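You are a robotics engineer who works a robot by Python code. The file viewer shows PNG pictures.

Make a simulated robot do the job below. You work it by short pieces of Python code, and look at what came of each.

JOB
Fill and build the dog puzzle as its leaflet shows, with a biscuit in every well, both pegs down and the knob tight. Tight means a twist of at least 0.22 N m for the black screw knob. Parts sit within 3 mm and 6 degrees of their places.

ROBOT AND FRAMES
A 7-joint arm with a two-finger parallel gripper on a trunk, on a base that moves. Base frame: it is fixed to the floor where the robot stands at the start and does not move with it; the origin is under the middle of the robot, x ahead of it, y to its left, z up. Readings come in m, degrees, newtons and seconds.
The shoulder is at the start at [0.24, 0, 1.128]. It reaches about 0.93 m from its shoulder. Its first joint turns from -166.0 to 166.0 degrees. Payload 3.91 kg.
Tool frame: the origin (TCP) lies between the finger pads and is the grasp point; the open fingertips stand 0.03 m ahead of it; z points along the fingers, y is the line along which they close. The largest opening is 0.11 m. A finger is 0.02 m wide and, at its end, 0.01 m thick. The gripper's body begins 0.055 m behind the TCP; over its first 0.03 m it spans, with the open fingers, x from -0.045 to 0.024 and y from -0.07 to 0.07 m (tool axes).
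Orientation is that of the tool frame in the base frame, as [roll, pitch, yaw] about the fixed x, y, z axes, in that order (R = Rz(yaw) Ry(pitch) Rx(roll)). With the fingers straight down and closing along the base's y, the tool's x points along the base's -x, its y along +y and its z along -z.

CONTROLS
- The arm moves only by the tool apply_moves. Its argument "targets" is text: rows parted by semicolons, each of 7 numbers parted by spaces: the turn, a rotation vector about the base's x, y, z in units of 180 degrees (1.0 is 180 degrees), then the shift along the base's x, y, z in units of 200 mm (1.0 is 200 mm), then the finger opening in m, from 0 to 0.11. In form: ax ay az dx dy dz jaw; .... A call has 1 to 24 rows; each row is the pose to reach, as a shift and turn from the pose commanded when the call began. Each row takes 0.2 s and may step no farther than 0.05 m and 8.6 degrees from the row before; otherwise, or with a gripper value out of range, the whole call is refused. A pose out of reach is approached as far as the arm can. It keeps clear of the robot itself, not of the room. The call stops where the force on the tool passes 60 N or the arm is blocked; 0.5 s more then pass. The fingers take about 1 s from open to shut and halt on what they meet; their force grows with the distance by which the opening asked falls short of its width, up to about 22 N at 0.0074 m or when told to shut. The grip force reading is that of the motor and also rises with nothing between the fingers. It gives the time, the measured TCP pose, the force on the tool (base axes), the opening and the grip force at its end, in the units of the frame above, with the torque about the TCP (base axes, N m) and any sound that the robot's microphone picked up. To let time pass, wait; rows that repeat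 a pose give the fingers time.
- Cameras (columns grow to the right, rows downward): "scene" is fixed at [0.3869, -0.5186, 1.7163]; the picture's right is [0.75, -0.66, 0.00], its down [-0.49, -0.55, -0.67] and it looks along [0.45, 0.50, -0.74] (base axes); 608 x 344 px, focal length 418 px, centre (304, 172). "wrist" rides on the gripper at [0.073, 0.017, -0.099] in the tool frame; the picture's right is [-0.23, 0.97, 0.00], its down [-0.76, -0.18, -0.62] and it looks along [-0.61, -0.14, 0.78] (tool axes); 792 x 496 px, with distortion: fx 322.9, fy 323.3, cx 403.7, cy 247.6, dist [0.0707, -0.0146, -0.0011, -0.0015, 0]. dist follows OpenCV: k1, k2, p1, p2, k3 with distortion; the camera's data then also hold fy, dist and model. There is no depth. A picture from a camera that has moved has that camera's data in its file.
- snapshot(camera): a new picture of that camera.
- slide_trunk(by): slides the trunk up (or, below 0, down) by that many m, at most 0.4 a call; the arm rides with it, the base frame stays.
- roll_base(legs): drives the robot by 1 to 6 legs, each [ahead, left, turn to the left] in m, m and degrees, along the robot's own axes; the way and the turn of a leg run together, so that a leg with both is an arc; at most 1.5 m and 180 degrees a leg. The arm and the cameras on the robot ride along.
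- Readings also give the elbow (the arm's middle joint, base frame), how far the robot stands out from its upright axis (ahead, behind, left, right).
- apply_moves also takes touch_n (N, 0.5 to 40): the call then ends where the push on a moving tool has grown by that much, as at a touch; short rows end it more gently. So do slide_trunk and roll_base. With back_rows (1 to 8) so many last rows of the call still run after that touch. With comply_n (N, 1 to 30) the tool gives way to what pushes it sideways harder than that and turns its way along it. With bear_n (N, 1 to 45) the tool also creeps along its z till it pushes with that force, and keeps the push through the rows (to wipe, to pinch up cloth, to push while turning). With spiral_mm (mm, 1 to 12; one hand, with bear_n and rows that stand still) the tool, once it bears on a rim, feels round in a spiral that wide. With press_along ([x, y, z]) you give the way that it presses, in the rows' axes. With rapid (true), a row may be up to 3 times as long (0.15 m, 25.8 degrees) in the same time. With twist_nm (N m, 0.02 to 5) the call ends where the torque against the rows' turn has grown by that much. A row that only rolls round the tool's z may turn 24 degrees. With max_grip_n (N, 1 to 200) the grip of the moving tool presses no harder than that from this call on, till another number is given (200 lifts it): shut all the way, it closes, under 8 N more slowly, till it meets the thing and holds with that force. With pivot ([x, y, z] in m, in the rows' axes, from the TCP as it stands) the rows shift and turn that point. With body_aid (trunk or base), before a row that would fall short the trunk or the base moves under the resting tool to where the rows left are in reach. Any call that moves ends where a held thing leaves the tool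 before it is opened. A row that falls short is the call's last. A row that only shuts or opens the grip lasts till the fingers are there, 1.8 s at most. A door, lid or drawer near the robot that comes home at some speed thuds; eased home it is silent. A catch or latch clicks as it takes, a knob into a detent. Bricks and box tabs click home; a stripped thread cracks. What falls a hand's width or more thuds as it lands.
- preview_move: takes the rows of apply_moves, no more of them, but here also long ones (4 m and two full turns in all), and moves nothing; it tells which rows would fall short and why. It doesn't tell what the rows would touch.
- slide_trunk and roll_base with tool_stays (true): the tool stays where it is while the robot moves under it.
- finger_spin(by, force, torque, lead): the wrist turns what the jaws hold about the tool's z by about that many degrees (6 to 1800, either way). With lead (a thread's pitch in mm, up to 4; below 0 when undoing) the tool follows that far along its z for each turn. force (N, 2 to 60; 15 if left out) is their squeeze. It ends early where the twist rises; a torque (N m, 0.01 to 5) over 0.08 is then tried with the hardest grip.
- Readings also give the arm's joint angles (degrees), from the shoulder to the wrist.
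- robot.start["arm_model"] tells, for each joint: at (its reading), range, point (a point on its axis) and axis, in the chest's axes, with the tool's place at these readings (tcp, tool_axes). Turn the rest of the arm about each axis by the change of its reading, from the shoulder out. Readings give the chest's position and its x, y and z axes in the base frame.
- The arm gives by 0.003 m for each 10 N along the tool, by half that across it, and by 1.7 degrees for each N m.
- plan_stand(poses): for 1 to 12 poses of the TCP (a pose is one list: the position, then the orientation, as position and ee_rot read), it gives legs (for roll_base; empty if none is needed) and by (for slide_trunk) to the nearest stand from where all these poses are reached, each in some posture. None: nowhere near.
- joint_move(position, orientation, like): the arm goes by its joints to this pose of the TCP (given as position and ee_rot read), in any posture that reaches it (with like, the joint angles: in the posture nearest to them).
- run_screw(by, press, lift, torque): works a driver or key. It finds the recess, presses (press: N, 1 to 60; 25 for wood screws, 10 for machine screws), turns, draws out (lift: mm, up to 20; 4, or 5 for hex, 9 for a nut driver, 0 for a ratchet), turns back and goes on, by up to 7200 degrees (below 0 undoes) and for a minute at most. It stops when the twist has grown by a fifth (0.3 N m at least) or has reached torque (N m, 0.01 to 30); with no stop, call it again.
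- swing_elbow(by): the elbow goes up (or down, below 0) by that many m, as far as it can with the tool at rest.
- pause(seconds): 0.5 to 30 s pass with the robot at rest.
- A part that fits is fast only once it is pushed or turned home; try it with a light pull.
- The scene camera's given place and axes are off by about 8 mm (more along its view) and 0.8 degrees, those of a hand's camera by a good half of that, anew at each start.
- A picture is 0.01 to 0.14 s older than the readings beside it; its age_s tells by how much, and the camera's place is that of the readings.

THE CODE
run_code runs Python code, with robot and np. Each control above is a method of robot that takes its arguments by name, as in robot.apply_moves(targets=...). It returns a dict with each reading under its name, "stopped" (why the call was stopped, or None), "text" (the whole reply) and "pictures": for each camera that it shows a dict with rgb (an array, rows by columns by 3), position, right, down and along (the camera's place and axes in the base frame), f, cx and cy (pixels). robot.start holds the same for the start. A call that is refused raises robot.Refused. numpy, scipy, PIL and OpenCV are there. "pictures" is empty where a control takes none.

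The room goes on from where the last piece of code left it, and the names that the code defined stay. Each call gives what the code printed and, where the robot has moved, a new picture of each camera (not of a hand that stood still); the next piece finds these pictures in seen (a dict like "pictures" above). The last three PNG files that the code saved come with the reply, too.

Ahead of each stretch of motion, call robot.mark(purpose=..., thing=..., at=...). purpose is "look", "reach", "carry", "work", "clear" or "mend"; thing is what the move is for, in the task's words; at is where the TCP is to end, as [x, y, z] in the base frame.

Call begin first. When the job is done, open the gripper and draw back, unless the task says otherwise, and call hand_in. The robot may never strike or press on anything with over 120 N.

Request:
begin()

```text
The code runs in /workdir/runs/start0.
time: 0.0
position: [0.4774, 0.1919, 1.1562]
ee_rot: [179.9, 0.0, -179.9]
ft_force: [0.4, -0.3, 0.4]
wrist_torque: [0.01, 0.02, 0.02]
grip_width: 0.1099
grasp_force: 0.1
joint angles: [-105.0, 102.8, 54.4, 127.0, -123.1, -108.6, -31.7]
elbow: [0.1795, 0.3431, 1.2265]
trunk travel left (down, up): [-0.643, 0.039]
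robot x, y, heading: [-0.0004, 0.0047, -0.1]
stands out: [0.528, 0.34, 0.418, 0.34]
chest position: [0.1402, -0.0005, 1.1284]
chest axes: [[1.0, 0.0, 0.0], [0.0, 1.0, 0.0], [0.0, 0.0, 1.0]]
at 0 s; pictures: scene, wrist
```

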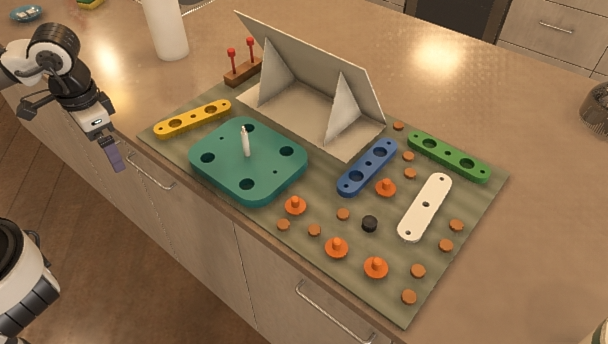

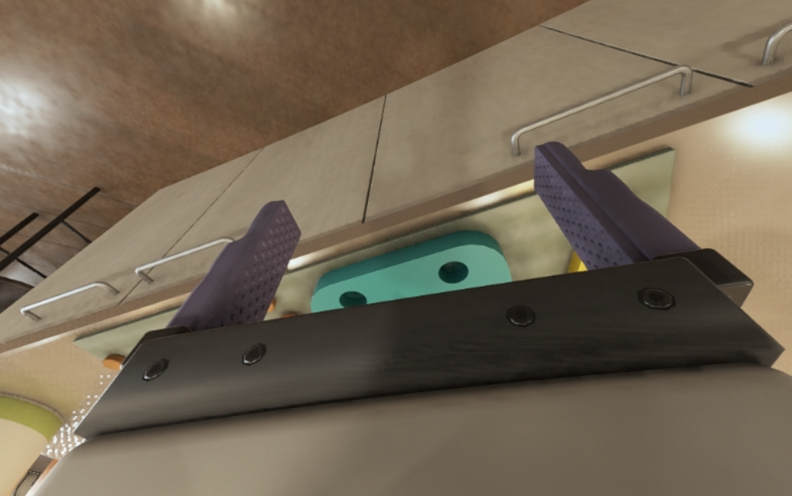

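```python
from PIL import Image
import cv2, json
s=robot.start
for k,v in s.items():
    if k!='pictures': print(k, v)
for c,p in s['pictures'].items():
    print(c,{k:v for k,v in p.items() if k!='rgb'})
im=Image.fromarray(s['pictures']['scene']['rgb'])
im.crop((120,0,530,344)).resize((1640,1376),Image.LANCZOS).save('a.png')
```

```text
stopped None
text time: 0.0
position: [0.4774, 0.1919, 1.1562]
ee_rot: [179.9, 0.0, -179.9]
ft_force: [0.4, -0.3, 0.4]
wrist_torque: [0.01, 0.02, 0.02]
grip_width: 0.1099
grasp_force: 0.1
joint angles: [-105.0, 102.8, 54.4, 127.0, -123.1, -108.6, -31.7]
elbow: [0.1795, 0.3431, 1.2265]
trunk travel left (down, up): [-0.643, 0.039]
robot x, y, heading: [-0.0004, 0.0047, -0.1]
stands out: [0.528, 0.34, 0.418, 0.34]
chest position: [0.1402, -0.0005, 1.1284]
chest axes: [[1.0, 0.0, 0.0], [0.0, 1.0, 0.0], [0.0, 0.0, 1.0]]
time 0.0
position [0.4774, 0.1919, 1.1562]
ee_rot [179.9, 0.0, -179.9]
ft_force [0.4, -0.3, 0.4]
wrist_torque [0.01, 0.02, 0.02]
grip_width 0.1099
grasp_force 0.1
joint angles [-105.0, 102.8, 54.4, 127.0, -123.1, -108.6, -31.7]
elbow [0.1795, 0.3431, 1.2265]
trunk travel left (down, up) [-0.643, 0.039]
robot x, y, heading [-0.0004, 0.0047, -0.1]
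stands out [0.528, 0.34, 0.418, 0.34]
chest position [0.1402, -0.0005, 1.1284]
chest axes [[1.0, 0.0, 0.0], [0.0, 1.0, 0.0], [0.0, 0.0, 1.0]]
arm_model {'at': [-105.04, 102.81, 54.45, 127.03, -123.15, -108.59, -31.71], 'range': [[-164.0, 164.0], [-66.0, 124.0], [-147.0, 147.0], [2.0, 147.0], [-164.0, 164.0], [-115.0, 115.0], [-172.0, 172.0]], 'point': [[0.1, 0.0, 0.1], [0.1, 0.0, 0.0], [0.0727, 0.1017, 0.0239], [0.0378, 0.3421, 0.0998], [0.141, 0.3131, 0.1549], [0.3384, 0.1911, 0.233], [0.3384, 0.1912, 0.163]], 'axis': [[0.0, 0.0, -1.0], [0.9657, 0.2595, 0.0], [-0.2531, 0.9417, 0.2217], [0.5148, 0.3251, -0.7933], [0.8063, -0.498, 0.3191], [-0.5254, -0.8509, -0.0003], [0.0004, 0.0001, -1.0]], 'slides': [False, False, False, False, False, False, False], 'tcp': [0.3384, 0.1912, 0.028], 'tool_axes': [[-1.0, -0.0003, -0.0004], [-0.0003, 1.0, 0.0001], [0.0004, 0.0001, -1.0]]}
scene {'position': array([ 0.3869, -0.5186,  1.7163]), 'right': array([ 0.7476, -0.6641,  0.    ]), 'down': array([-0.4906, -0.5524, -0.6739]), 'along': array([ 0.4476,  0.5038, -0.7388]), 'f': 418.5, 'cx': 304.0, 'cy': 172.0, 'age_s': 0.101}
wrist {'position': array([0.4042, 0.2084, 1.2553]), 'right': array([2.271e-01, 9.739e-01, 1.000e-04]), 'down': array([ 0.7609, -0.1775,  0.6241]), 'along': array([ 0.6078, -0.1417, -0.7813]), 'f': 322.9, 'cx': 403.7, 'cy': 247.6, 'fy': 323.3, 'dist': array([ 0.0707, -0.0146, -0.0011, -0.0015,  0.    ]), 'model': 'radial', 'age_s': 0.03}
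at 0 s; pictures: a.png
```

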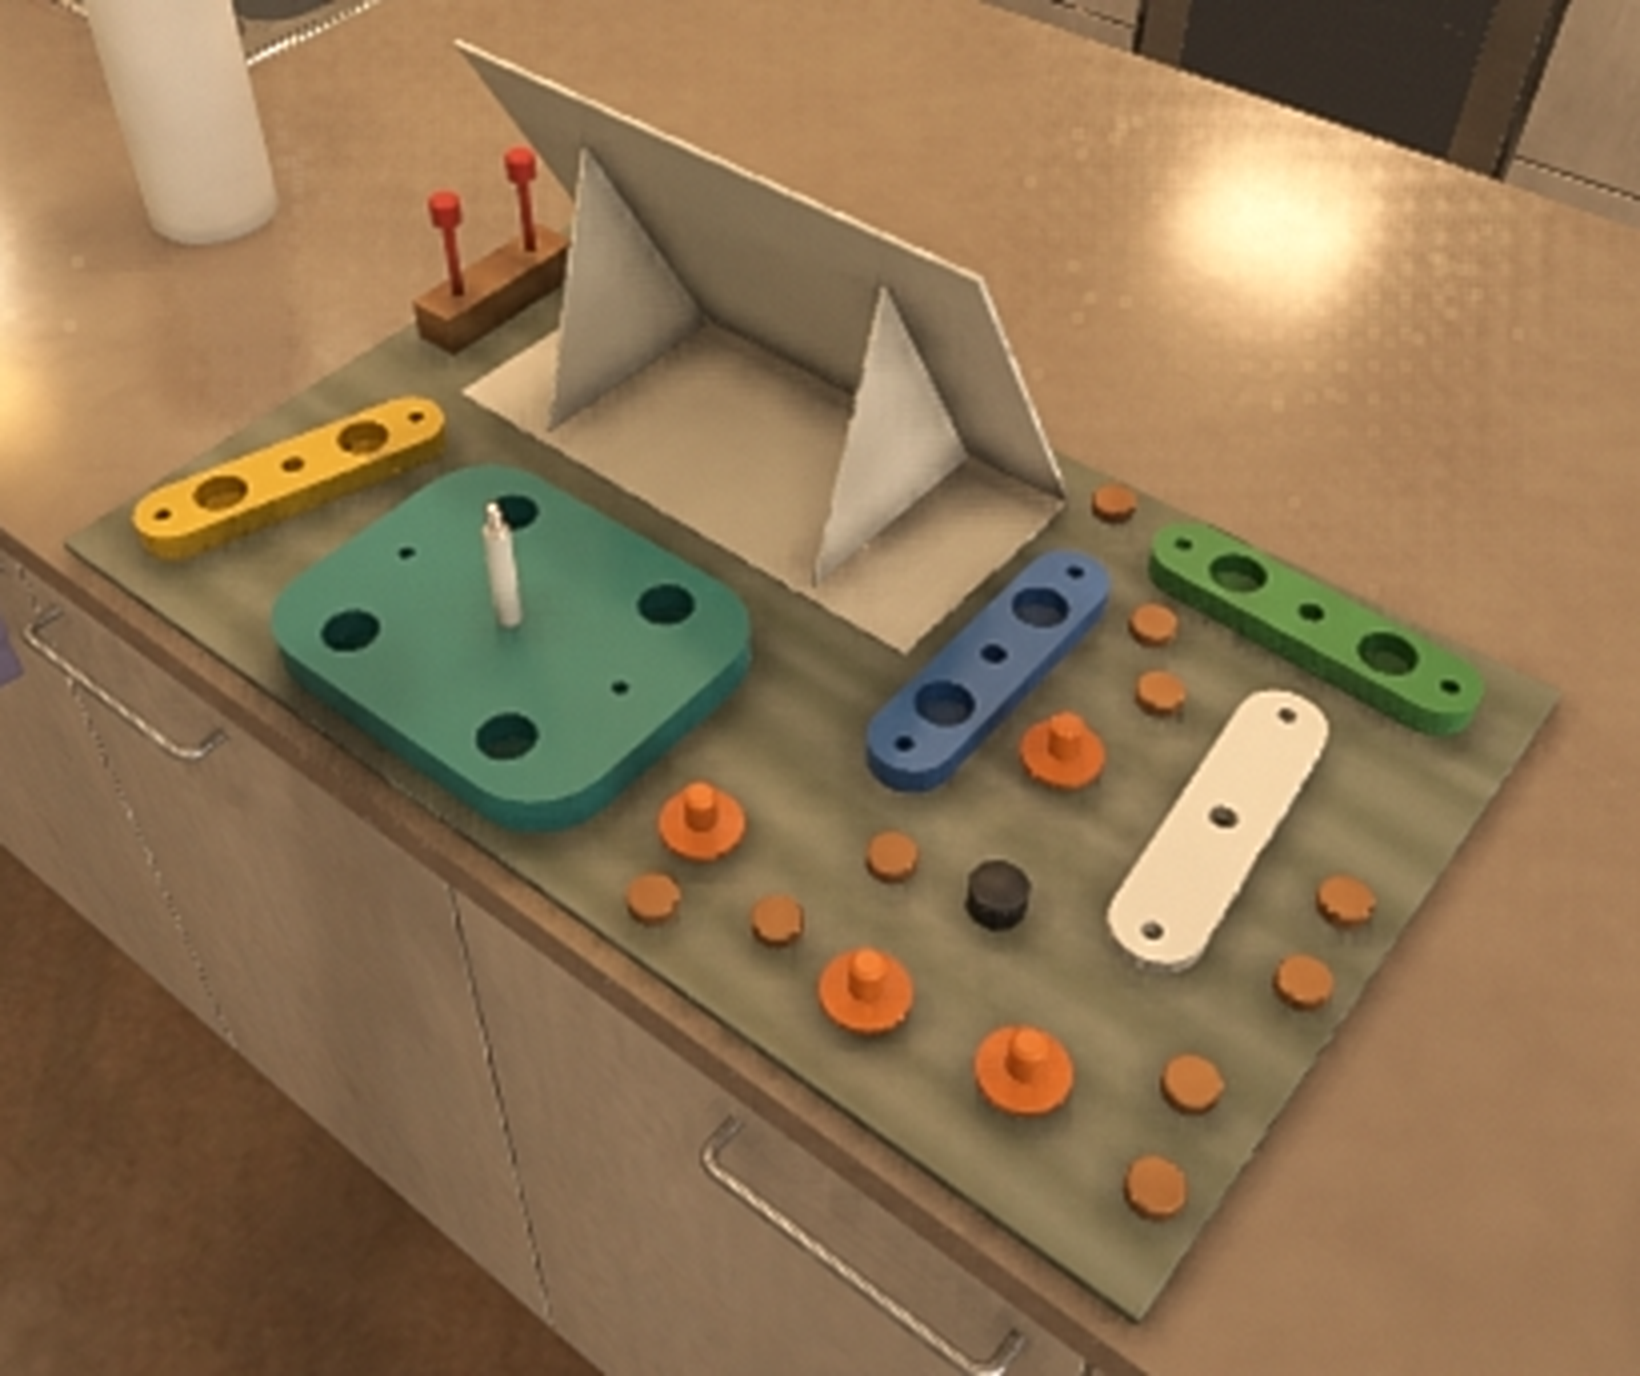

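```python
from scipy.spatial.transform import Rotation as Rot
def ray(p,u,v):
    if 'dist' in p:
        K=np.array([[p['f'],0,p['cx']],[0,p['fy'],p['cy']],[0,0,1.]])
        xy=cv2.undistortPointsIter(np.array([[[u,v]]],float),K,np.array(p['dist'],float),None,None,(cv2.TERM_CRITERIA_COUNT|cv2.TERM_CRITERIA_EPS,50,1e-9))[0,0]
    else: xy=[(u-p['cx'])/p['f'],(v-p['cy'])/p['f']]
    d=xy[0]*np.array(p['right'])+xy[1]*np.array(p['down'])+np.array(p['along'])
    return np.array(p['position'],float),d/np.linalg.norm(d)
def onz(p,u,v,z):
    o,d=ray(p,u,v); return o+d*(z-o[2])/d[2]
def tri(rs):
    A=np.zeros((3,3));b=np.zeros(3)
    for o,d in rs:
        M=np.eye(3)-np.outer(d,d);A+=M;b+=M@o
    X=np.linalg.solve(A,b)
    return X,[float(np.linalg.norm(np.cross(X-o,d))) for o,d in rs]
def proj(p,X):
    X=np.atleast_2d(X)-np.array(p['position'])
    x=X@p['right'];y=X@p['down'];z=X@p['along'];x=x/z;y=y/z
    if 'dist' in p:
        k1,k2,p1,p2,k3=p['dist'];r2=x*x+y*y;c=1+k1*r2+k2*r2*r2
        x,y=x*c+2*p1*x*y+p2*(r2+2*x*x),y*c+p1*(r2+2*y*y)+2*p2*x*y
        return np.stack([x*p['f']+p['cx'],y*p['fy']+p['cy']],1)
    return np.stack([x*p['f']+p['cx'],y*p['f']+p['cy']],1)
S0=s['pictures']['scene'];W0=s['pictures']['wrist']
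def sc(u,v): return (120+u/4-0.5,v/4-0.5)
np.set_printoptions(precision=4,suppress=True,linewidth=160)
print(tri([ray(S0,*sc(350,630)),ray(W0,453,271)]))
print(tri([ray(S0,*sc(506,736)),ray(W0,353,299)]))
print(tri([ray(S0,*sc(66,545)),ray(W0,673,148)]))
print(tri([ray(S0,*sc(1140,1320)),ray(W0,75,339)]))
```

```text
(array([0.6982, 0.2069, 0.9485]), [0.002549197310328877, 0.0025491973103287475])
(array([0.7173, 0.0652, 0.9514]), [0.0034294126181769642, 0.0034294126181766975])
(array([0.615 , 0.4657, 0.8969]), [0.0008388146427175861, 0.0008388146427174851])
(array([ 0.7365, -0.4106,  0.919 ]), [0.00554668214988291, 0.0055466821498825845])
at 0 s; pictures: none, as the robot has not moved
```

```python
Z=0.915
pts={'matFL':(66,545,Z),'matFR':(1140,1320,Z),'matBR':(1558,692,Z),
'wFL':(350,630,Z+.03),'wFR':(506,736,Z+.03),'wBR':(666,604,Z+.03),'wBL':(511,511,Z+.03),'hL':(406,552,Z+.03),'hR':(620,687,Z+.03),'post':(510,622,Z+.03),
'yel':(292,464,Z+.02),'yel1':(163,514,Z+.02),'yel2':(416,417,Z+.02),'blue':(993,653,Z+.02),'blue1':(904,743,Z+.02),'blue2':(1075,572,Z+.02),
'green':(1311,611,Z+.02),'green1':(1184,544,Z+.02),'green2':(1451,687,Z+.02),'white':(1223,817,Z+.008),'white1':(1152,930,Z+.008),'white2':(1287,715,Z+.008),
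'knob':(998,884,Z+.02),'lf1':(464,393,Z),'lf2':(905,652,Z),'lf3':(1064,500,Z),'peg1':(458,293,Z+.025),'peg2':(530,249,Z+.025),
'cap1':(702,825,Z+.005),'cap2':(866,993,Z+.005),'cap3':(1024,1072,Z+.005),'cap4':(1063,753,Z+.005),'roll':(210,215,Z)}
for k,(u,v,z) in pts.items(): print(k,onz(S0,*sc(u,v),z))
for z in (1.02,1.05,1.08,1.1,1.12): print(z,onz(S0,*sc(457,42),z),onz(S0,*sc(980,278),z))
for z in (0.99,1.0,1.01,1.02,1.03,1.04): print(z,onz(S0,*sc(492,505),z))
B=[(653,897),(777,918),(892,855),(1113,501),(1153,623),(1160,690),(1346,899),(1304,980),(1192,1081),(1156,1186)]
for b in B: print(onz(S0,*sc(*b),Z+.008))
```

```text
matFL [0.6106 0.445  0.915 ]
matFR [ 0.7442 -0.4084  0.915 ]
matBR [ 1.268  -0.3259  0.915 ]
wFL [0.7019 0.2126 0.945 ]
wFR [0.7235 0.0728 0.945 ]
wBR [0.8696 0.0956 0.945 ]
wBL [0.8481 0.2367 0.945 ]
hL [0.7705 0.2502 0.945 ]
hR [0.8008 0.0582 0.945 ]
post [0.7834 0.15   0.945 ]
yel [0.7664 0.3923 0.935 ]
yel1 [0.6704 0.4055 0.935 ]
yel2 [0.8637 0.3779 0.935 ]
blue [ 1.0046 -0.0709  0.935 ]
blue1 [ 0.9072 -0.0864  0.935 ]
blue2 [ 1.102  -0.0563  0.935 ]
green [ 1.1899 -0.1843  0.935 ]
green1 [ 1.1792 -0.0877  0.935 ]
green2 [ 1.1992 -0.2835  0.935 ]
white [ 1.0166 -0.248   0.923 ]
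white1 [ 0.9207 -0.2714  0.923 ]
white2 [ 1.113  -0.2244  0.923 ]
knob [ 0.8717 -0.1966  0.935 ]
lf1 [0.9204 0.4008 0.915 ]
lf2 [ 0.9776 -0.0201  0.915 ]
lf3 [1.1719 0.0103 0.915 ]
peg1 [0.9754 0.4815 0.94  ]
peg2 [1.0563 0.4936 0.94  ]
cap1 [ 0.7804 -0.0432  0.92  ]
cap2 [ 0.7717 -0.192   0.92  ]
cap3 [ 0.8003 -0.2828  0.92  ]
cap4 [ 0.9853 -0.1496  0.92  ]
roll [0.9005 0.7545 0.915 ]
1.02 [1.1329 0.6893 1.02  ] [1.209  0.1422 1.02  ]
1.05 [1.1007 0.6373 1.05  ] [1.1735 0.1138 1.05  ]
1.08 [1.0686 0.5852 1.08  ] [1.1381 0.0853 1.08  ]
1.1 [1.0471 0.5505 1.1   ] [1.1145 0.0663 1.1   ]
1.12 [1.0257 0.5158 1.12  ] [1.0909 0.0473 1.12  ]
0.99 [0.8154 0.2056 0.99  ]
1.0 [0.8095 0.1957 1.    ]
1.01 [0.8036 0.1857 1.01  ]
1.02 [0.7977 0.1757 1.02  ]
1.03 [0.7918 0.1658 1.03  ]
1.04 [0.7859 0.1558 1.04  ]
[ 0.7236 -0.0658  0.923 ]
[ 0.7672 -0.1241  0.923 ]
[ 0.848  -0.1361  0.923 ]
[ 1.1895 -0.019   0.923 ]
[ 1.1142 -0.116   0.923 ]
[ 1.0699 -0.1574  0.923 ]
[ 1.0211 -0.3319  0.923 ]
[ 0.9575 -0.3484  0.923 ]
[ 0.8611 -0.3463  0.923 ]
[ 0.8002 -0.3713  0.923 ]
at 0 s; pictures: none, as the robot has not moved
```

```python
from scipy.optimize import least_squares, minimize
AM=s['arm_model'];Q0=np.array(AM['at']);PT=np.array(AM['point']);AX=np.array(AM['axis']);AX/=np.linalg.norm(AX,axis=1)[:,None]
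RNG=np.array(AM['range']);T0=np.array(AM['tcp']);RT0=Rot.from_matrix(np.array(AM['tool_axes']).T).as_matrix()
def rod(a,t):
    K=np.array([[0,-a[2],a[1]],[a[2],0,-a[0]],[-a[1],a[0],0]]);return np.eye(3)+np.sin(t)*K+(1-np.cos(t))*K@K
def fk(q,chest=np.zeros(3),hd=0):
    R=rod([0,0,1],np.radians(hd));p=np.array(chest,float);P=[]
    for i in range(7):
        P.append(R@PT[i]+p)
        Ri=rod(AX[i],np.radians(q[i]-Q0[i]));p=p+R@(PT[i]-Ri@PT[i]);R=R@Ri
    return R@T0+p,R@RT0,np.array(P)
def RR(e): return Rot.from_euler('xyz',e,degrees=True).as_matrix()
Rs=RR(s['ee_rot']);Ps=np.array(s['position'])
CP=Rs.T@(W0['position']-Ps);CR=Rs.T@np.stack([W0['right'],W0['down'],W0['along']],1)
print(CP,CR)
def wcam(P,R):
    M=R@CR
    return dict(position=P+R@CP,right=M[:,0],down=M[:,1],along=M[:,2],f=W0['f'],fy=W0['fy'],cx=W0['cx'],cy=W0['cy'],dist=W0['dist'])
mask=np.ones((496,792),np.uint8)
cv2.fillPoly(mask,[np.array([(0,496),(75,430),(145,333),(170,325),(225,245),(270,200),(290,200),(302,235),(265,320),(585,270),(535,190),(535,143),(560,140),(585,168),(615,170),(700,250),(725,252),(755,285),(792,350),(792,496)])],0)
from scipy.ndimage import distance_transform_edt as edt, map_coordinates
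mp=np.pad(mask,300);SD=edt(mp)-edt(1-mp)
ang=np.radians(8.9);N=np.array([np.cos(ang),np.sin(ang),0]);Tt=np.array([-np.sin(ang),np.cos(ang),0]);UP=np.array([0,0,1.])
def nt(n,t,z): return n*N+t*Tt+z*UP
def tont(X): X=np.array(X);return np.stack([X@N,X@Tt,X@UP],-1)
print(tont([1.1719,0.0103,.915]),tont(onz(S0,*sc(457,42),1.18)),tont(onz(S0,*sc(980,278),1.18)))
# counter edge and handles
print('edge',tont(onz(S0,*sc(0,540),.912)),tont(onz(S0,*sc(1140,1372),.912)))
print('handle',tri([ray(S0,*sc(30,632)),ray(W0,686,68)]),tri([ray(S0,*sc(190,755)),ray(W0,514,135)]))
print(tont(tri([ray(S0,*sc(30,632)),ray(W0,686,68)])[0]),tont(tri([ray(S0,*sc(190,755)),ray(W0,514,135)])[0]))
for q in ([0,0,0,2,0,0,0],[0,90,0,2,0,0,0],[0,90,0,60,0,0,0],[0,90,0,60,0,60,0]): 
    p,R,P=fk(q);print(q,p,R[:,2],R[:,0],P[3],P[5])
```

```text
[ 0.0732  0.0168 -0.0991] [[-0.2288 -0.7606 -0.6076]
 [ 0.9735 -0.1777 -0.1441]
 [ 0.0016 -0.6244  0.781 ]]
[ 1.1594 -0.1711  0.915 ] [1.0136 0.2581 1.18  ] [ 1.0063 -0.1673  1.18  ]
edge [0.6469 0.3891 0.912 ] [ 0.6517 -0.5312  0.912 ]
handle (array([0.581 , 0.5445, 0.768 ]), [0.0028376646980109574, 0.0028376646980109196]) (array([0.6054, 0.3249, 0.7916]), [0.00375169590434122, 0.003751695904341289])
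[0.6582 0.448  0.768 ] [0.6484 0.2273 0.7916]
[0, 0, 0, 2, 0, 0, 0] [ 0.1195 -0.     -0.926 ] [ 0.0349  0.     -0.9994] [-0.9994 -0.0002 -0.0349] [ 0.1352  0.     -0.36  ] [ 0.1125 -0.0001 -0.7211]
[0, 90, 0, 2, 0, 0, 0] [1.026  0.     0.0195] [0.9994 0.     0.0349] [ 0.0349 -0.0002 -0.9994] [0.46   0.     0.0352] [ 0.8211 -0.      0.0125]
[0, 90, 0, 60, 0, 0, 0] [0.7733 0.0001 0.5069] [0.5    0.0001 0.866 ] [ 0.866  -0.0001 -0.5   ] [0.46   0.     0.0352] [ 0.6707 -0.      0.3294]
[0, 90, 0, 60, 0, 60, 0] [0.5683 0.0001 0.507 ] [-0.5     0.0001  0.866 ] [0.866  0.0001 0.5   ] [0.46   0.     0.0352] [ 0.6707 -0.      0.3294]
at 0 s; pictures: none, as the robot has not moved
```

```python
L0=nt(1.16,-0.17,0.915);LU=nt(0,0.425,0);LV=nt(-0.152,0,0.265)
LN=np.cross(LU,LV);LN/=np.linalg.norm(LN);print(LN)
gg=np.array([(a,b) for a in np.linspace(.04,.96,5) for b in np.linspace(.04,.96,5)])
G=L0+gg[:,:1]*LU+gg[:,1:]*LV
def dpanel(X):
    X=np.atleast_2d(X);a=np.clip((X-L0)@LU/(LU@LU),0,1);b=np.clip((X-L0)@LV/(LV@LV),0,1)
    return np.linalg.norm(X-(L0+a[:,None]*LU+b[:,None]*LV),axis=1)
def armpts(q,chest,hd):
    p,R,P=fk(q,chest,hd)
    l=np.linspace(0,1,8)[:,None]
    pts=np.vstack([P[1]+l*(P[3]-P[1]),P[3]+l*(P[5]-P[3]),P[5]+l*(p-0.08*R[:,2]-P[5])])
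    return p,R,P,pts
def viewcost(x,verbose=False):
    q=x[:7]*50;chest=nt(0.40,x[7],1.165)
    p,R,P,pts=armpts(q,chest,8.9);c=wcam(p,R)
    zc=(G-c['position'])@c['along']
    if zc.min()<0.03: return 100-10*zc.min()
    uv=proj(c,G);e=1e-3
    Ju=proj(c,G+e*LU/np.linalg.norm(LU))-uv;Jv=proj(c,G+e*LV/np.linalg.norm(LV))-uv
    sv=np.linalg.svd(np.stack([Ju,Jv],2),compute_uv=False)[:,1]
    sd=map_coordinates(SD,[np.clip(uv[:,1]+300,0,1095),np.clip(uv[:,0]+300,0,1391)],order=1)
    pen=np.sum(np.clip(5-sd,0,None))*0.004
    pen+=20*np.clip(0.11-dpanel(pts),0,None).max()+20*np.clip(0.08-dpanel(p+0.03*R[:,2]),0,None).max()+20*np.clip(1.05-pts[:,2].min(),0,None)
    pen+=20*np.clip(0.1-(c['position']-L0)@LN,0,None)
    if verbose: print('q',q.round(0),'t',x[7].round(3),'tcp',tont(p),'z',tont(R[:,2]),'x',tont(R[:,0]),'cam',tont(c['position']),'sv',sv.min().round(2),sv.mean().round(2),'hid',(sd<0).sum(),'pen',round(pen,3))
    return -sv.min()-0.3*np.log(sv).mean()+pen
rng=np.random.default_rng(0);res=[]
bnds=[((a+6)/50,(b-6)/50) for a,b in RNG];bnds[3]=(20/50,140/50);bnds.append((-0.25,0.25))
import time;t0=time.time()
while time.time()-t0<40:
    x=np.array([rng.uniform(-30,30),rng.uniform(90,118),rng.uniform(-140,140),25,rng.uniform(-150,150),rng.choice([-100,100]),rng.uniform(-160,160),0])/50;x[7]=rng.uniform(-.2,.2)
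    if viewcost(x)>20: continue
    r=minimize(viewcost,x,bounds=bnds,method='SLSQP',options=dict(maxiter=80));res.append((r.fun,r.x))
res.sort(key=lambda a:a[0]);print(len(res))
for f,x in res[:14]: print(round(f,3),end=' ');viewcost(x,True)
```

```text
[0.857  0.1342 0.4975]
220
-0.786 q [ -9. 118. 109.  29.  50. 109. -34.] t 0.066 tcp [ 1.1342 -0.0257  1.2376] z [-0.1132 -0.1458 -0.9828] x [ 0.971   0.1935 -0.1405] cam [ 1.22   -0.0134  1.3267] sv 0.79 1.04 hid 0 pen 0.013
-0.783 q [ -14.  118.  106.   32. -128. -109.  147.] t 0.032 tcp [ 1.1333 -0.0262  1.2376] z [-0.1104 -0.1438 -0.9834] x [ 0.9721  0.1903 -0.137 ] cam [ 1.2189 -0.0143  1.327 ] sv 0.79 1.04 hid 0 pen 0.015
-0.782 q [ -8. 118. 110.  28.  49. 109. -35.] t 0.078 tcp [ 1.1336 -0.0234  1.2368] z [-0.1152 -0.1415 -0.9832] x [ 0.969   0.2016 -0.1426] cam [ 1.2196 -0.0109  1.3257] sv 0.8 1.04 hid 0 pen 0.022
-0.782 q [-12. 118. 107.  31.  51. 109. -34.] t 0.05 tcp [ 1.1334 -0.0243  1.2373] z [-0.1129 -0.1422 -0.9834] x [ 0.9704  0.1968 -0.1399] cam [ 1.2191 -0.0121  1.3264] sv 0.79 1.04 hid 0 pen 0.019
-0.782 q [  -2.  118.  116.   23. -135. -109.  145.] t 0.115 tcp [ 1.1332 -0.0234  1.2375] z [-0.1125 -0.1464 -0.9828] x [ 0.9701  0.1978 -0.1405] cam [ 1.2189 -0.0107  1.3266] sv 0.79 1.04 hid 0 pen 0.017
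-0.782 q [ -12.  118.  107.   31. -129. -109.  146.] t 0.049 tcp [ 1.1336 -0.0227  1.2371] z [-0.1138 -0.1454 -0.9828] x [ 0.9691  0.2015 -0.142 ] cam [ 1.2195 -0.0099  1.326 ] sv 0.79 1.04 hid 0 pen 0.018
-0.782 q [ -9. 118. 108.  29.  51. 109. -35.] t 0.076 tcp [ 1.1331 -0.0238  1.2379] z [-0.1123 -0.1444 -0.9831] x [ 0.97    0.1987 -0.14  ] cam [ 1.2188 -0.0113  1.327 ] sv 0.79 1.04 hid 0 pen 0.016
-0.778 q [ -19.  118.  104.   35. -127. -109.  150.] t -0.005 tcp [ 1.1318 -0.0266  1.2373] z [-0.1058 -0.1404 -0.9844] x [ 0.9734  0.1878 -0.1314] cam [ 1.2169 -0.0153  1.3271] sv 0.79 1.04 hid 0 pen 0.017
-0.741 q [ -26.  118.   97.   42. -120. -109.  149.] t -0.057 tcp [ 1.1227 -0.0381  1.2417] z [-0.0753 -0.0817 -0.9938] x [ 0.9779  0.189  -0.0897] cam [ 1.205  -0.0326  1.3346] sv 0.77 0.99 hid 0 pen 0.022
-0.731 q [  26.  118. -121.   20.  120. -109.  159.] t 0.192 tcp [ 1.1237 -0.0295  1.2382] z [-0.0651 -0.1257 -0.9899] x [ 0.9816  0.1702 -0.0861] cam [ 1.205  -0.021   1.3319] sv 0.75 1.0 hid 0 pen 0.013
-0.73 q [  26.  118. -121.   20.  120. -109.  159.] t 0.188 tcp [ 1.1236 -0.0329  1.2381] z [-0.0638 -0.1191 -0.9908] x [ 0.9829  0.1645 -0.083 ] cam [ 1.2048 -0.0255  1.332 ] sv 0.75 1.0 hid 0 pen 0.015
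-0.72 q [  30.  118. -111.   26.  113. -109.  163.] t 0.185 tcp [ 1.1221 -0.0303  1.2387] z [-0.0579 -0.1238 -0.9906] x [ 0.9833  0.1643 -0.0781] cam [ 1.2026 -0.0225  1.333 ] sv 0.74 0.99 hid 0 pen 0.015
-0.706 q [  33.  118. -103.   33.  -70.  109.  -11.] t 0.162 tcp [ 1.1194 -0.0373  1.2398] z [-0.047  -0.1091 -0.9929] x [ 0.9864  0.1517 -0.0633] cam [ 1.1989 -0.0319  1.3352] sv 0.73 0.98 hid 0 pen 0.016
-0.691 q [  16.  118.  -98.   43.  117. -109. -164.] t -0.116 tcp [ 1.1219 -0.045   1.2326] z [-0.0732 -0.0112 -0.9973] x [ 0.9738  0.2151 -0.0739] cam [ 1.204  -0.0445  1.3259] sv 0.78 1.0 hid 1 pen 0.084
at 0 s; pictures: none, as the robot has not moved
```

```python
def show(r,keys=('time','position','ee_rot','ft_force','wrist_torque','grip_width','grasp_force','joint angles','stopped')):
    print(' | '.join(f"{k}={r.get(k)}" for k in keys))
    for l in r['text'].split('\n'):
        if not any(l.startswith(k) for k in ('time','position','ee_rot','ft_force','wrist_torque','grip_width','grasp_force','joint angles','elbow','trunk travel','robot x','stands out','chest')): print('   >',l)
robot.mark(purpose='look',thing='leaflet',at=[0.73,0.25,1.156])
r=robot.roll_base(legs=[[0.282,-0.038,8.9]])
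print(r['text'])
```

```text
time: 2.3
position: [0.7255, 0.2493, 1.1553]
ee_rot: [-180.0, 0.0, -170.9]
ft_force: [0.6, 0.0, -0.1]
wrist_torque: [0.02, 0.04, 0.0]
grip_width: 0.1099
grasp_force: 0.1
joint angles: [-105.0, 102.8, 54.4, 127.0, -123.1, -108.6, -31.7]
elbow: [0.4038, 0.3529, 1.2261]
trunk travel left (down, up): [-0.643, 0.039]
robot x, y, heading: [0.2816, -0.0156, 9.2]
stands out: [0.529, 0.34, 0.418, 0.34]
chest position: [0.421, 0.0068, 1.1265]
chest axes: [[0.9872, 0.1596, -0.0003], [-0.1596, 0.9872, 0.0001], [0.0003, 0.0, 1.0]]
at 2 s; pictures: scene, wrist
```

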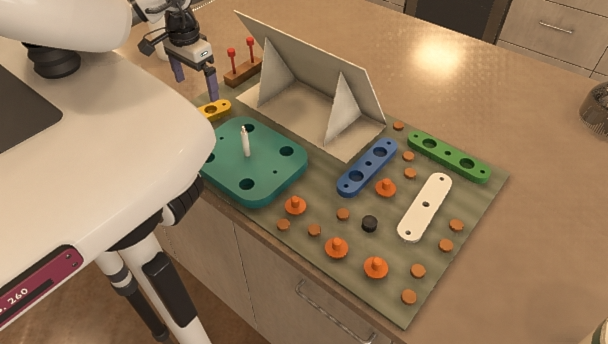

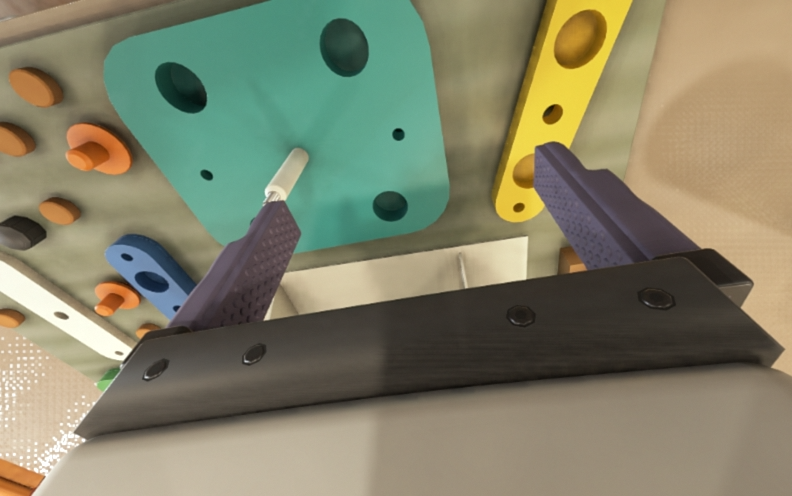

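```python
LOG=[]
def keep(name,r,pic=None):
    pic=pic if pic is not None else robot.snapshot(camera='wrist')['pictures']['wrist']
    LOG.append(dict(name=name,P=np.array(r['position']),R=RR(r['ee_rot']),pic=pic,jaw=r['grip_width']))
    Image.fromarray(pic['rgb']).save(f'w{len(LOG)-1}.jpg',quality=97)
    return len(LOG)-1
keep('start',s,W0);keep('stand',r,seen['wrist']);S1=seen['scene']
last=r
CH=np.array([0.421,0.0068,1.165]);HD=9.15
print(tont(CH))
def viewcost(x,verbose=False):
    q=x[:7]*50
    p,R,P,pts=armpts(q,CH,HD);c=wcam(p,R)
    zc=(G-c['position'])@c['along']
    if zc.min()<0.03: return 100-10*zc.min()
    uv=proj(c,G);e=1e-3
    Ju=proj(c,G+e*LU/np.linalg.norm(LU))-uv;Jv=proj(c,G+e*LV/np.linalg.norm(LV))-uv
    sv=np.linalg.svd(np.stack([Ju,Jv],2),compute_uv=False)[:,1]
    sd=map_coordinates(SD,[np.clip(uv[:,1]+300,0,1095),np.clip(uv[:,0]+300,0,1391)],order=1)
    pen=np.sum(np.clip(5-sd,0,None))*0.004
    pen+=20*np.clip(0.11-dpanel(pts),0,None).max()+20*np.clip(0.08-dpanel(p+0.03*R[:,2]),0,None).max()+20*np.clip(1.05-pts[:,2].min(),0,None)
    if verbose: print('q',q.round(0),'tcp',tont(p),'z',tont(R[:,2]),'x',tont(R[:,0]),'cam',tont(c['position']),'sv',sv.min().round(2),sv.mean().round(2),'hid',(sd<0).sum(),'pen',round(pen,3))
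    return -sv.min()-0.3*np.log(sv).mean()+pen
bnds=[((a+4)/50,(b-4)/50) for a,b in RNG];bnds[3]=(22/50,140/50)
res=[]
for i in range(12):
    x=(np.array([-26,118,97,42,-120,-109,149])+rng.normal(0,4,7))/50
    o=minimize(viewcost,x,bounds=bnds,method='SLSQP',options=dict(maxiter=150));res.append((o.fun,o.x))
res.sort(key=lambda a:a[0])
for f,x in res[:4]: print(round(f,3),end=' ');viewcost(x,True)
QV=res[0][1]*50;PV,RV,_=fk(QV,CH,HD)
c=wcam(PV,RV);img=np.dstack([mask*200]*3).copy()
for u,v in proj(c,G): cv2.circle(img,(int(u),int(v)),4,(255,0,0),-1)
Image.fromarray(img).save('a.png')
print(PV,Rot.from_matrix(RV).as_euler('xyz',degrees=True))
```

```text
[ 0.417  -0.0584  1.165 ]
-0.815 q [ -19.  120.  116.   30. -136. -111.  156.] tcp [ 1.1434 -0.028   1.2371] z [-0.1478 -0.1292 -0.9806] x [ 0.9627  0.2083 -0.1725] cam [ 1.2323 -0.0162  1.3232] sv 0.83 1.05 hid 0 pen 0.03
-0.815 q [ -20.  120.  116.   30. -136. -111.  156.] tcp [ 1.143  -0.0262  1.2389] z [-0.1452 -0.1435 -0.9789] x [ 0.9626  0.2083 -0.1733] cam [ 1.2317 -0.013   1.325 ] sv 0.82 1.05 hid 0 pen 0.017
-0.814 q [ -19.  120.  115.   31. -135. -111.  156.] tcp [ 1.1432 -0.0293  1.2374] z [-0.1466 -0.1227 -0.9816] x [ 0.9637  0.2063 -0.1697] cam [ 1.232  -0.0184  1.3237] sv 0.83 1.05 hid 0 pen 0.031
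-0.814 q [ -20.  120.  115.   31. -136. -111.  156.] tcp [ 1.1426 -0.0267  1.2394] z [-0.1439 -0.1397 -0.9797] x [ 0.9636  0.2058 -0.1708] cam [ 1.2312 -0.0141  1.3257] sv 0.82 1.05 hid 0 pen 0.017
[1.134  0.1493 1.2371] [174.5485   9.9347  21.108 ]
at 2 s; pictures: a.png
```

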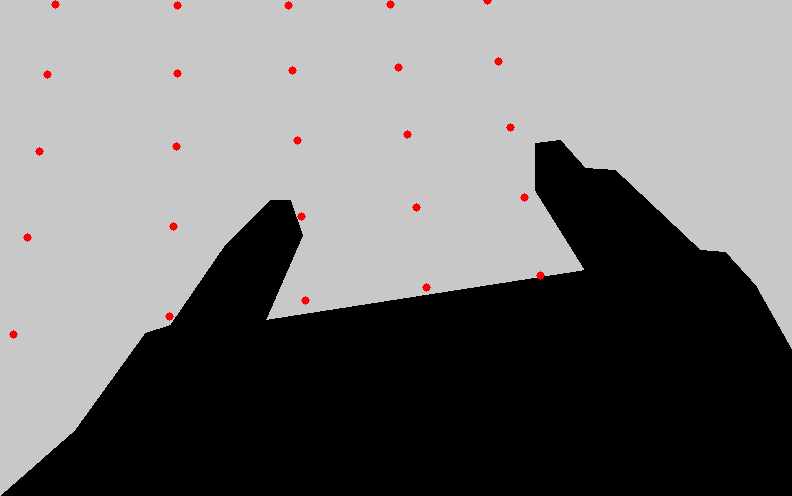

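```python
def Rd(yaw,tilt=0):
    # fingers down; yaw = direction (mat frame, deg) that the hand camera looks toward; tilt leans the fingers that way
    return Rot.from_euler('z',8.9+yaw,degrees=True).as_matrix()@Rot.from_euler('y',-tilt,degrees=True).as_matrix()@np.diag([-1.,1,-1])
def rv(R): return Rot.from_matrix(R).as_rotvec()
def slerp(A,B,t): return Rot.from_rotvec(t*rv(B@A.T)).as_matrix()@A
CMD=dict(P=np.array(last['position']),R=RR(last['ee_rot']),jaw=0.11)
def resync(r):
    CMD['P']=np.array(r['position']);CMD['R']=RR(r['ee_rot'])
def mix(a,b,t): return (a[0]+t*(b[0]-a[0]),slerp(a[1],b[1],t),a[2]+t*(b[2]-a[2]))
def plan(wps,vmax=0.042,wmax=8.2,blend=0.04,vend=0.012,vstart=0.02):
    W=[(CMD['P'],CMD['R'],CMD['jaw'])]
    for w in wps:
        W.append((np.array(w[0],float),W[-1][1] if w[1] is None else w[1],W[-1][2] if w[2] is None else w[2]))
    D=[W[0]];cur=W[0]
    for i in range(1,len(W)):
        if i<len(W)-1:
            l1=np.linalg.norm(W[i][0]-W[i-1][0])+1e-9;l2=np.linalg.norm(W[i+1][0]-W[i][0])+1e-9
            a=mix(W[i],W[i-1],min(.5,blend/l1));b=mix(W[i],W[i+1],min(.5,blend/l2))
            D+=[mix(cur,a,t) for t in np.linspace(0,1,40)[1:]]
            D+=[mix(mix(a,W[i],t),mix(W[i],b,t),t) for t in np.linspace(0,1,20)[1:]];cur=b
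        else: D+=[mix(cur,W[i],t) for t in np.linspace(0,1,60)[1:]]
    dp=np.array([np.linalg.norm(D[i+1][0]-D[i][0]) for i in range(len(D)-1)])
    dr=np.array([np.degrees(np.linalg.norm(rv(D[i+1][1]@D[i][1].T))) for i in range(len(D)-1)])
    sp=np.cumsum(dp)-dp/2;L=dp.sum()
    v=np.minimum(vmax,np.minimum(np.sqrt(vstart**2+2*0.014*sp),np.sqrt(vend**2+2*0.010*(L-sp))))
    e=np.concatenate([[0],np.cumsum(np.maximum(dp/v,dr/wmax)+1e-7)]);n=max(1,int(np.ceil(e[-1])))
    out=[]
    for k in range(1,n+1):
        x=np.interp(e[-1]*k/n,e,np.arange(len(e)));i=min(int(x),len(D)-2);out.append(mix(D[i],D[i+1],x-i))
    return out
def totext(ps,P0=None,R0=None):
    P0=CMD['P'] if P0 is None else P0;R0=CMD['R'] if R0 is None else R0
    return '; '.join(' '.join(f'{x:.5f}' for x in [*(rv(R@R0.T)/np.pi),*((P-P0)/0.2),min(.11,max(0,j))]) for P,R,j in ps)
def run(ps,quiet=False,**kw):
    global last
    n=len(ps);k=int(np.ceil(n/24));m=int(np.ceil(n/k))
    for i in range(0,n,m):
        c=ps[i:i+m];r=robot.apply_moves(targets=totext(c),**kw);last=r
        CMD['jaw']=c[-1][2]
        if r['stopped'] or 'bear_n' in kw or 'comply_n' in kw:
            resync(r)
            if r['stopped']: break
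        else: CMD['P'],CMD['R']=c[-1][0],c[-1][1]
    if not quiet:
        show(r);print('   nt',tont(r['position']),'err mm',((np.array(r['position'])-ps[-1][0])*1000).round(1),'deg',np.degrees(rv(RR(r['ee_rot'])@ps[-1][1].T)).round(2),'rows',n,'chest z',r['chest position'][2])
    return r
def go(wps,quiet=False,opts={},**kw): return run(plan(wps,**kw),quiet,**opts)
def prev(wps,**kw):
    ps=plan(wps,**kw);idx=np.unique(np.linspace(0,len(ps)-1,min(24,len(ps))).round().astype(int))
    print(len(ps),robot.preview_move(targets=totext([ps[i] for i in idx]))['text'])
robot.mark(purpose='look',thing='leaflet',at=PV.tolist())
r=robot.slide_trunk(by=0.038);last=r;resync(r);print(r['text'])
WP=[(nt(0.87,0.08,1.27),Rd(-70),None),(nt(1.02,0.01,1.275),Rd(-135),None),(PV+[0,0,0.003],RV,None)]
prev(WP)
```

```text
time: 3.2
position: [0.7255, 0.2487, 1.1946]
ee_rot: [-180.0, 0.0, -170.9]
ft_force: [-0.4, 0.5, -0.6]
wrist_torque: [0.01, 0.04, -0.03]
grip_width: 0.1099
grasp_force: 0.0
joint angles: [-105.1, 102.8, 54.6, 127.1, -123.1, -108.5, -31.7]
elbow: [0.4037, 0.3511, 1.2686]
trunk travel left (down, up): [-0.681, 0.001]
robot x, y, heading: [0.2838, -0.0171, 9.2]
stands out: [0.528, 0.34, 0.418, 0.34]
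chest position: [0.4227, 0.0061, 1.1676]
chest axes: [[0.9872, 0.1597, 0.0001], [-0.1597, 0.9872, 0.0], [-0.0001, -0.0001, 1.0]]
22 every row is in reach
at 3 s; pictures: scene, wrist
```

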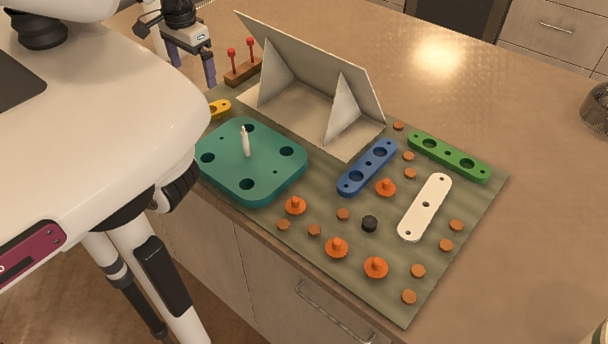

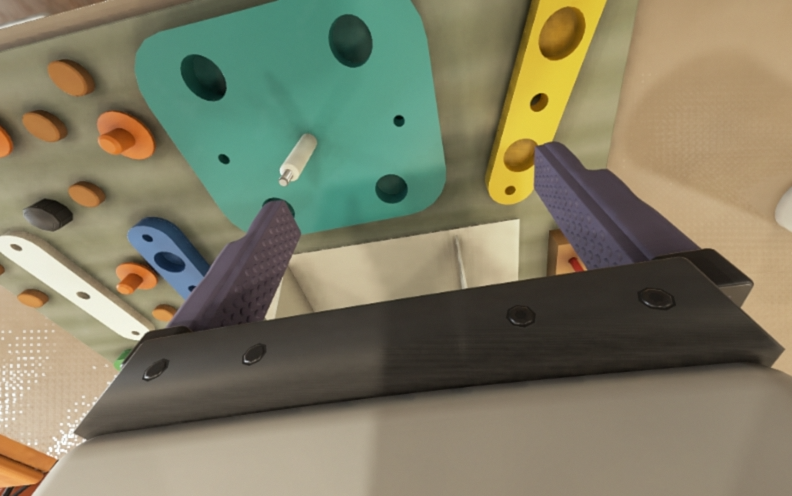

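```python
keep('stand2',last,seen['wrist'])
ps=plan(WP)
r=run(ps[:9]);i=keep('way1',r);Image.fromarray(LOG[i]['pic']['rgb']).save('a.png')
if not r['stopped']:
    r=run(ps[9:])
```

```text
time=5.6 | position=[0.8543, 0.2124, 1.265] | ee_rot=[-179.9, 0.2, 118.1] | ft_force=[0.0, 1.0, -0.5] | wrist_torque=[0.01, -0.05, 0.0] | grip_width=0.1099 | grasp_force=0.1 | joint angles=[-79.6, 111.0, 57.1, 106.2, -122.1, -112.7, 31.6] | stopped=None
   > joints allow a turn about the tool's z of: [140.0, -10.0]
   nt [0.8769 0.0777 1.265 ] err mm [ 1.8  0.3 -1.3] deg [-0.22 -0.01  0.3 ] rows 9 chest z 1.1656
time=8.8 | position=[1.1341, 0.1505, 1.2378] | ee_rot=[174.6, 10.0, 21.3] | ft_force=[0.8, 0.6, 0.3] | wrist_torque=[-0.02, 0.02, 0.02] | grip_width=0.1099 | grasp_force=0.1 | joint angles=[-21.5, 114.7, 94.7, 30.9, -117.0, -115.5, 152.4] | stopped=None
   > joints allow a turn about the tool's z of: [20.0, -330.0]
   nt [ 1.1437 -0.0268  1.2378] err mm [ 0.1  1.2 -2.3] deg [0.02 0.08 0.18] rows 13 chest z 1.1654
at 9 s; pictures: scene, wrist, a.png
```

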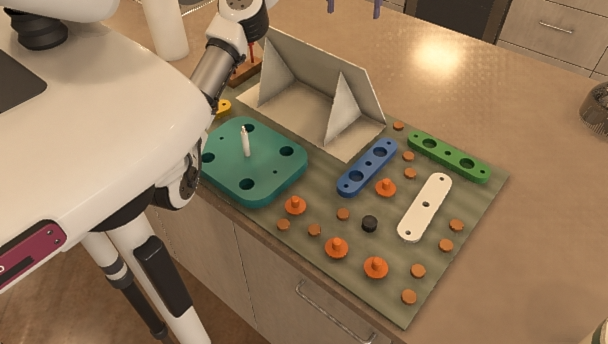

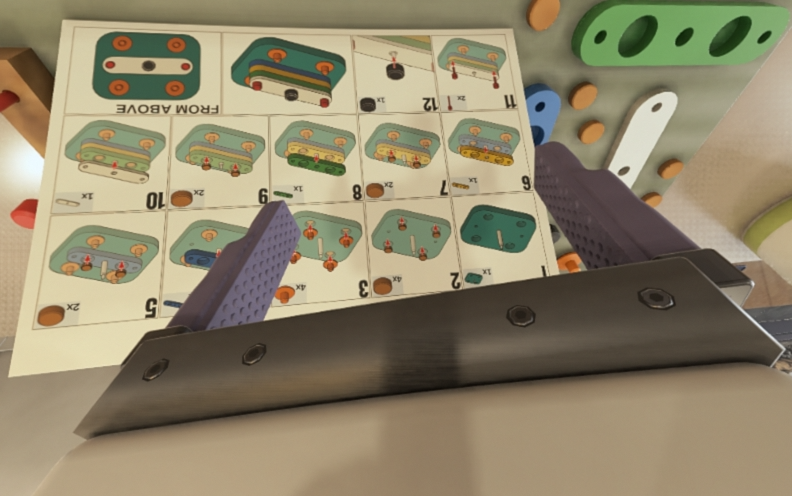

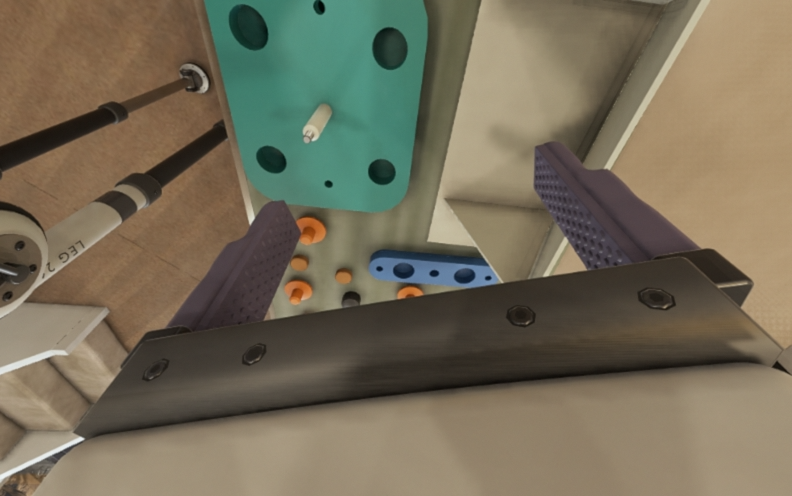

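```python
def avgpic(n=5,cam='wrist'):
    ps=[robot.snapshot(camera=cam)['pictures'][cam] for _ in range(n)]
    p=dict(ps[-1]);p['rgb']=np.mean([q['rgb'] for q in ps],0).round().astype(np.uint8);return p
i=keep('leaflet',last,avgpic(6));p=LOG[i]['pic']
def inter(p,u,v):
    o,d=ray(p,u,v);return o+d*((L0-o)@LN)/(d@LN)
for uv in [(61,20),(513,29),(9,377)]: print(tont(inter(p,*uv)))
A=inter(p,61,20);Bq=inter(p,513,29);C=inter(p,9,377)
Wd,Hd=2100,1480
a,b=np.meshgrid(np.linspace(0,1,Wd),np.linspace(1,0,Hd))
X=Bq+a.reshape(-1,1)*(A-Bq)+b.reshape(-1,1)*(C-A)
uv=proj(p,X).reshape(Hd,Wd,2).astype(np.float32)
out=cv2.remap(p['rgb'],uv[...,0],uv[...,1],cv2.INTER_CUBIC)
Image.fromarray(out).save('a.png')
```

```text
[1.1444 0.2318 0.9422]
[ 1.1362 -0.1737  0.9565]
[0.9992 0.236  1.1953]
at 9 s; pictures: none, as the robot has not moved
```

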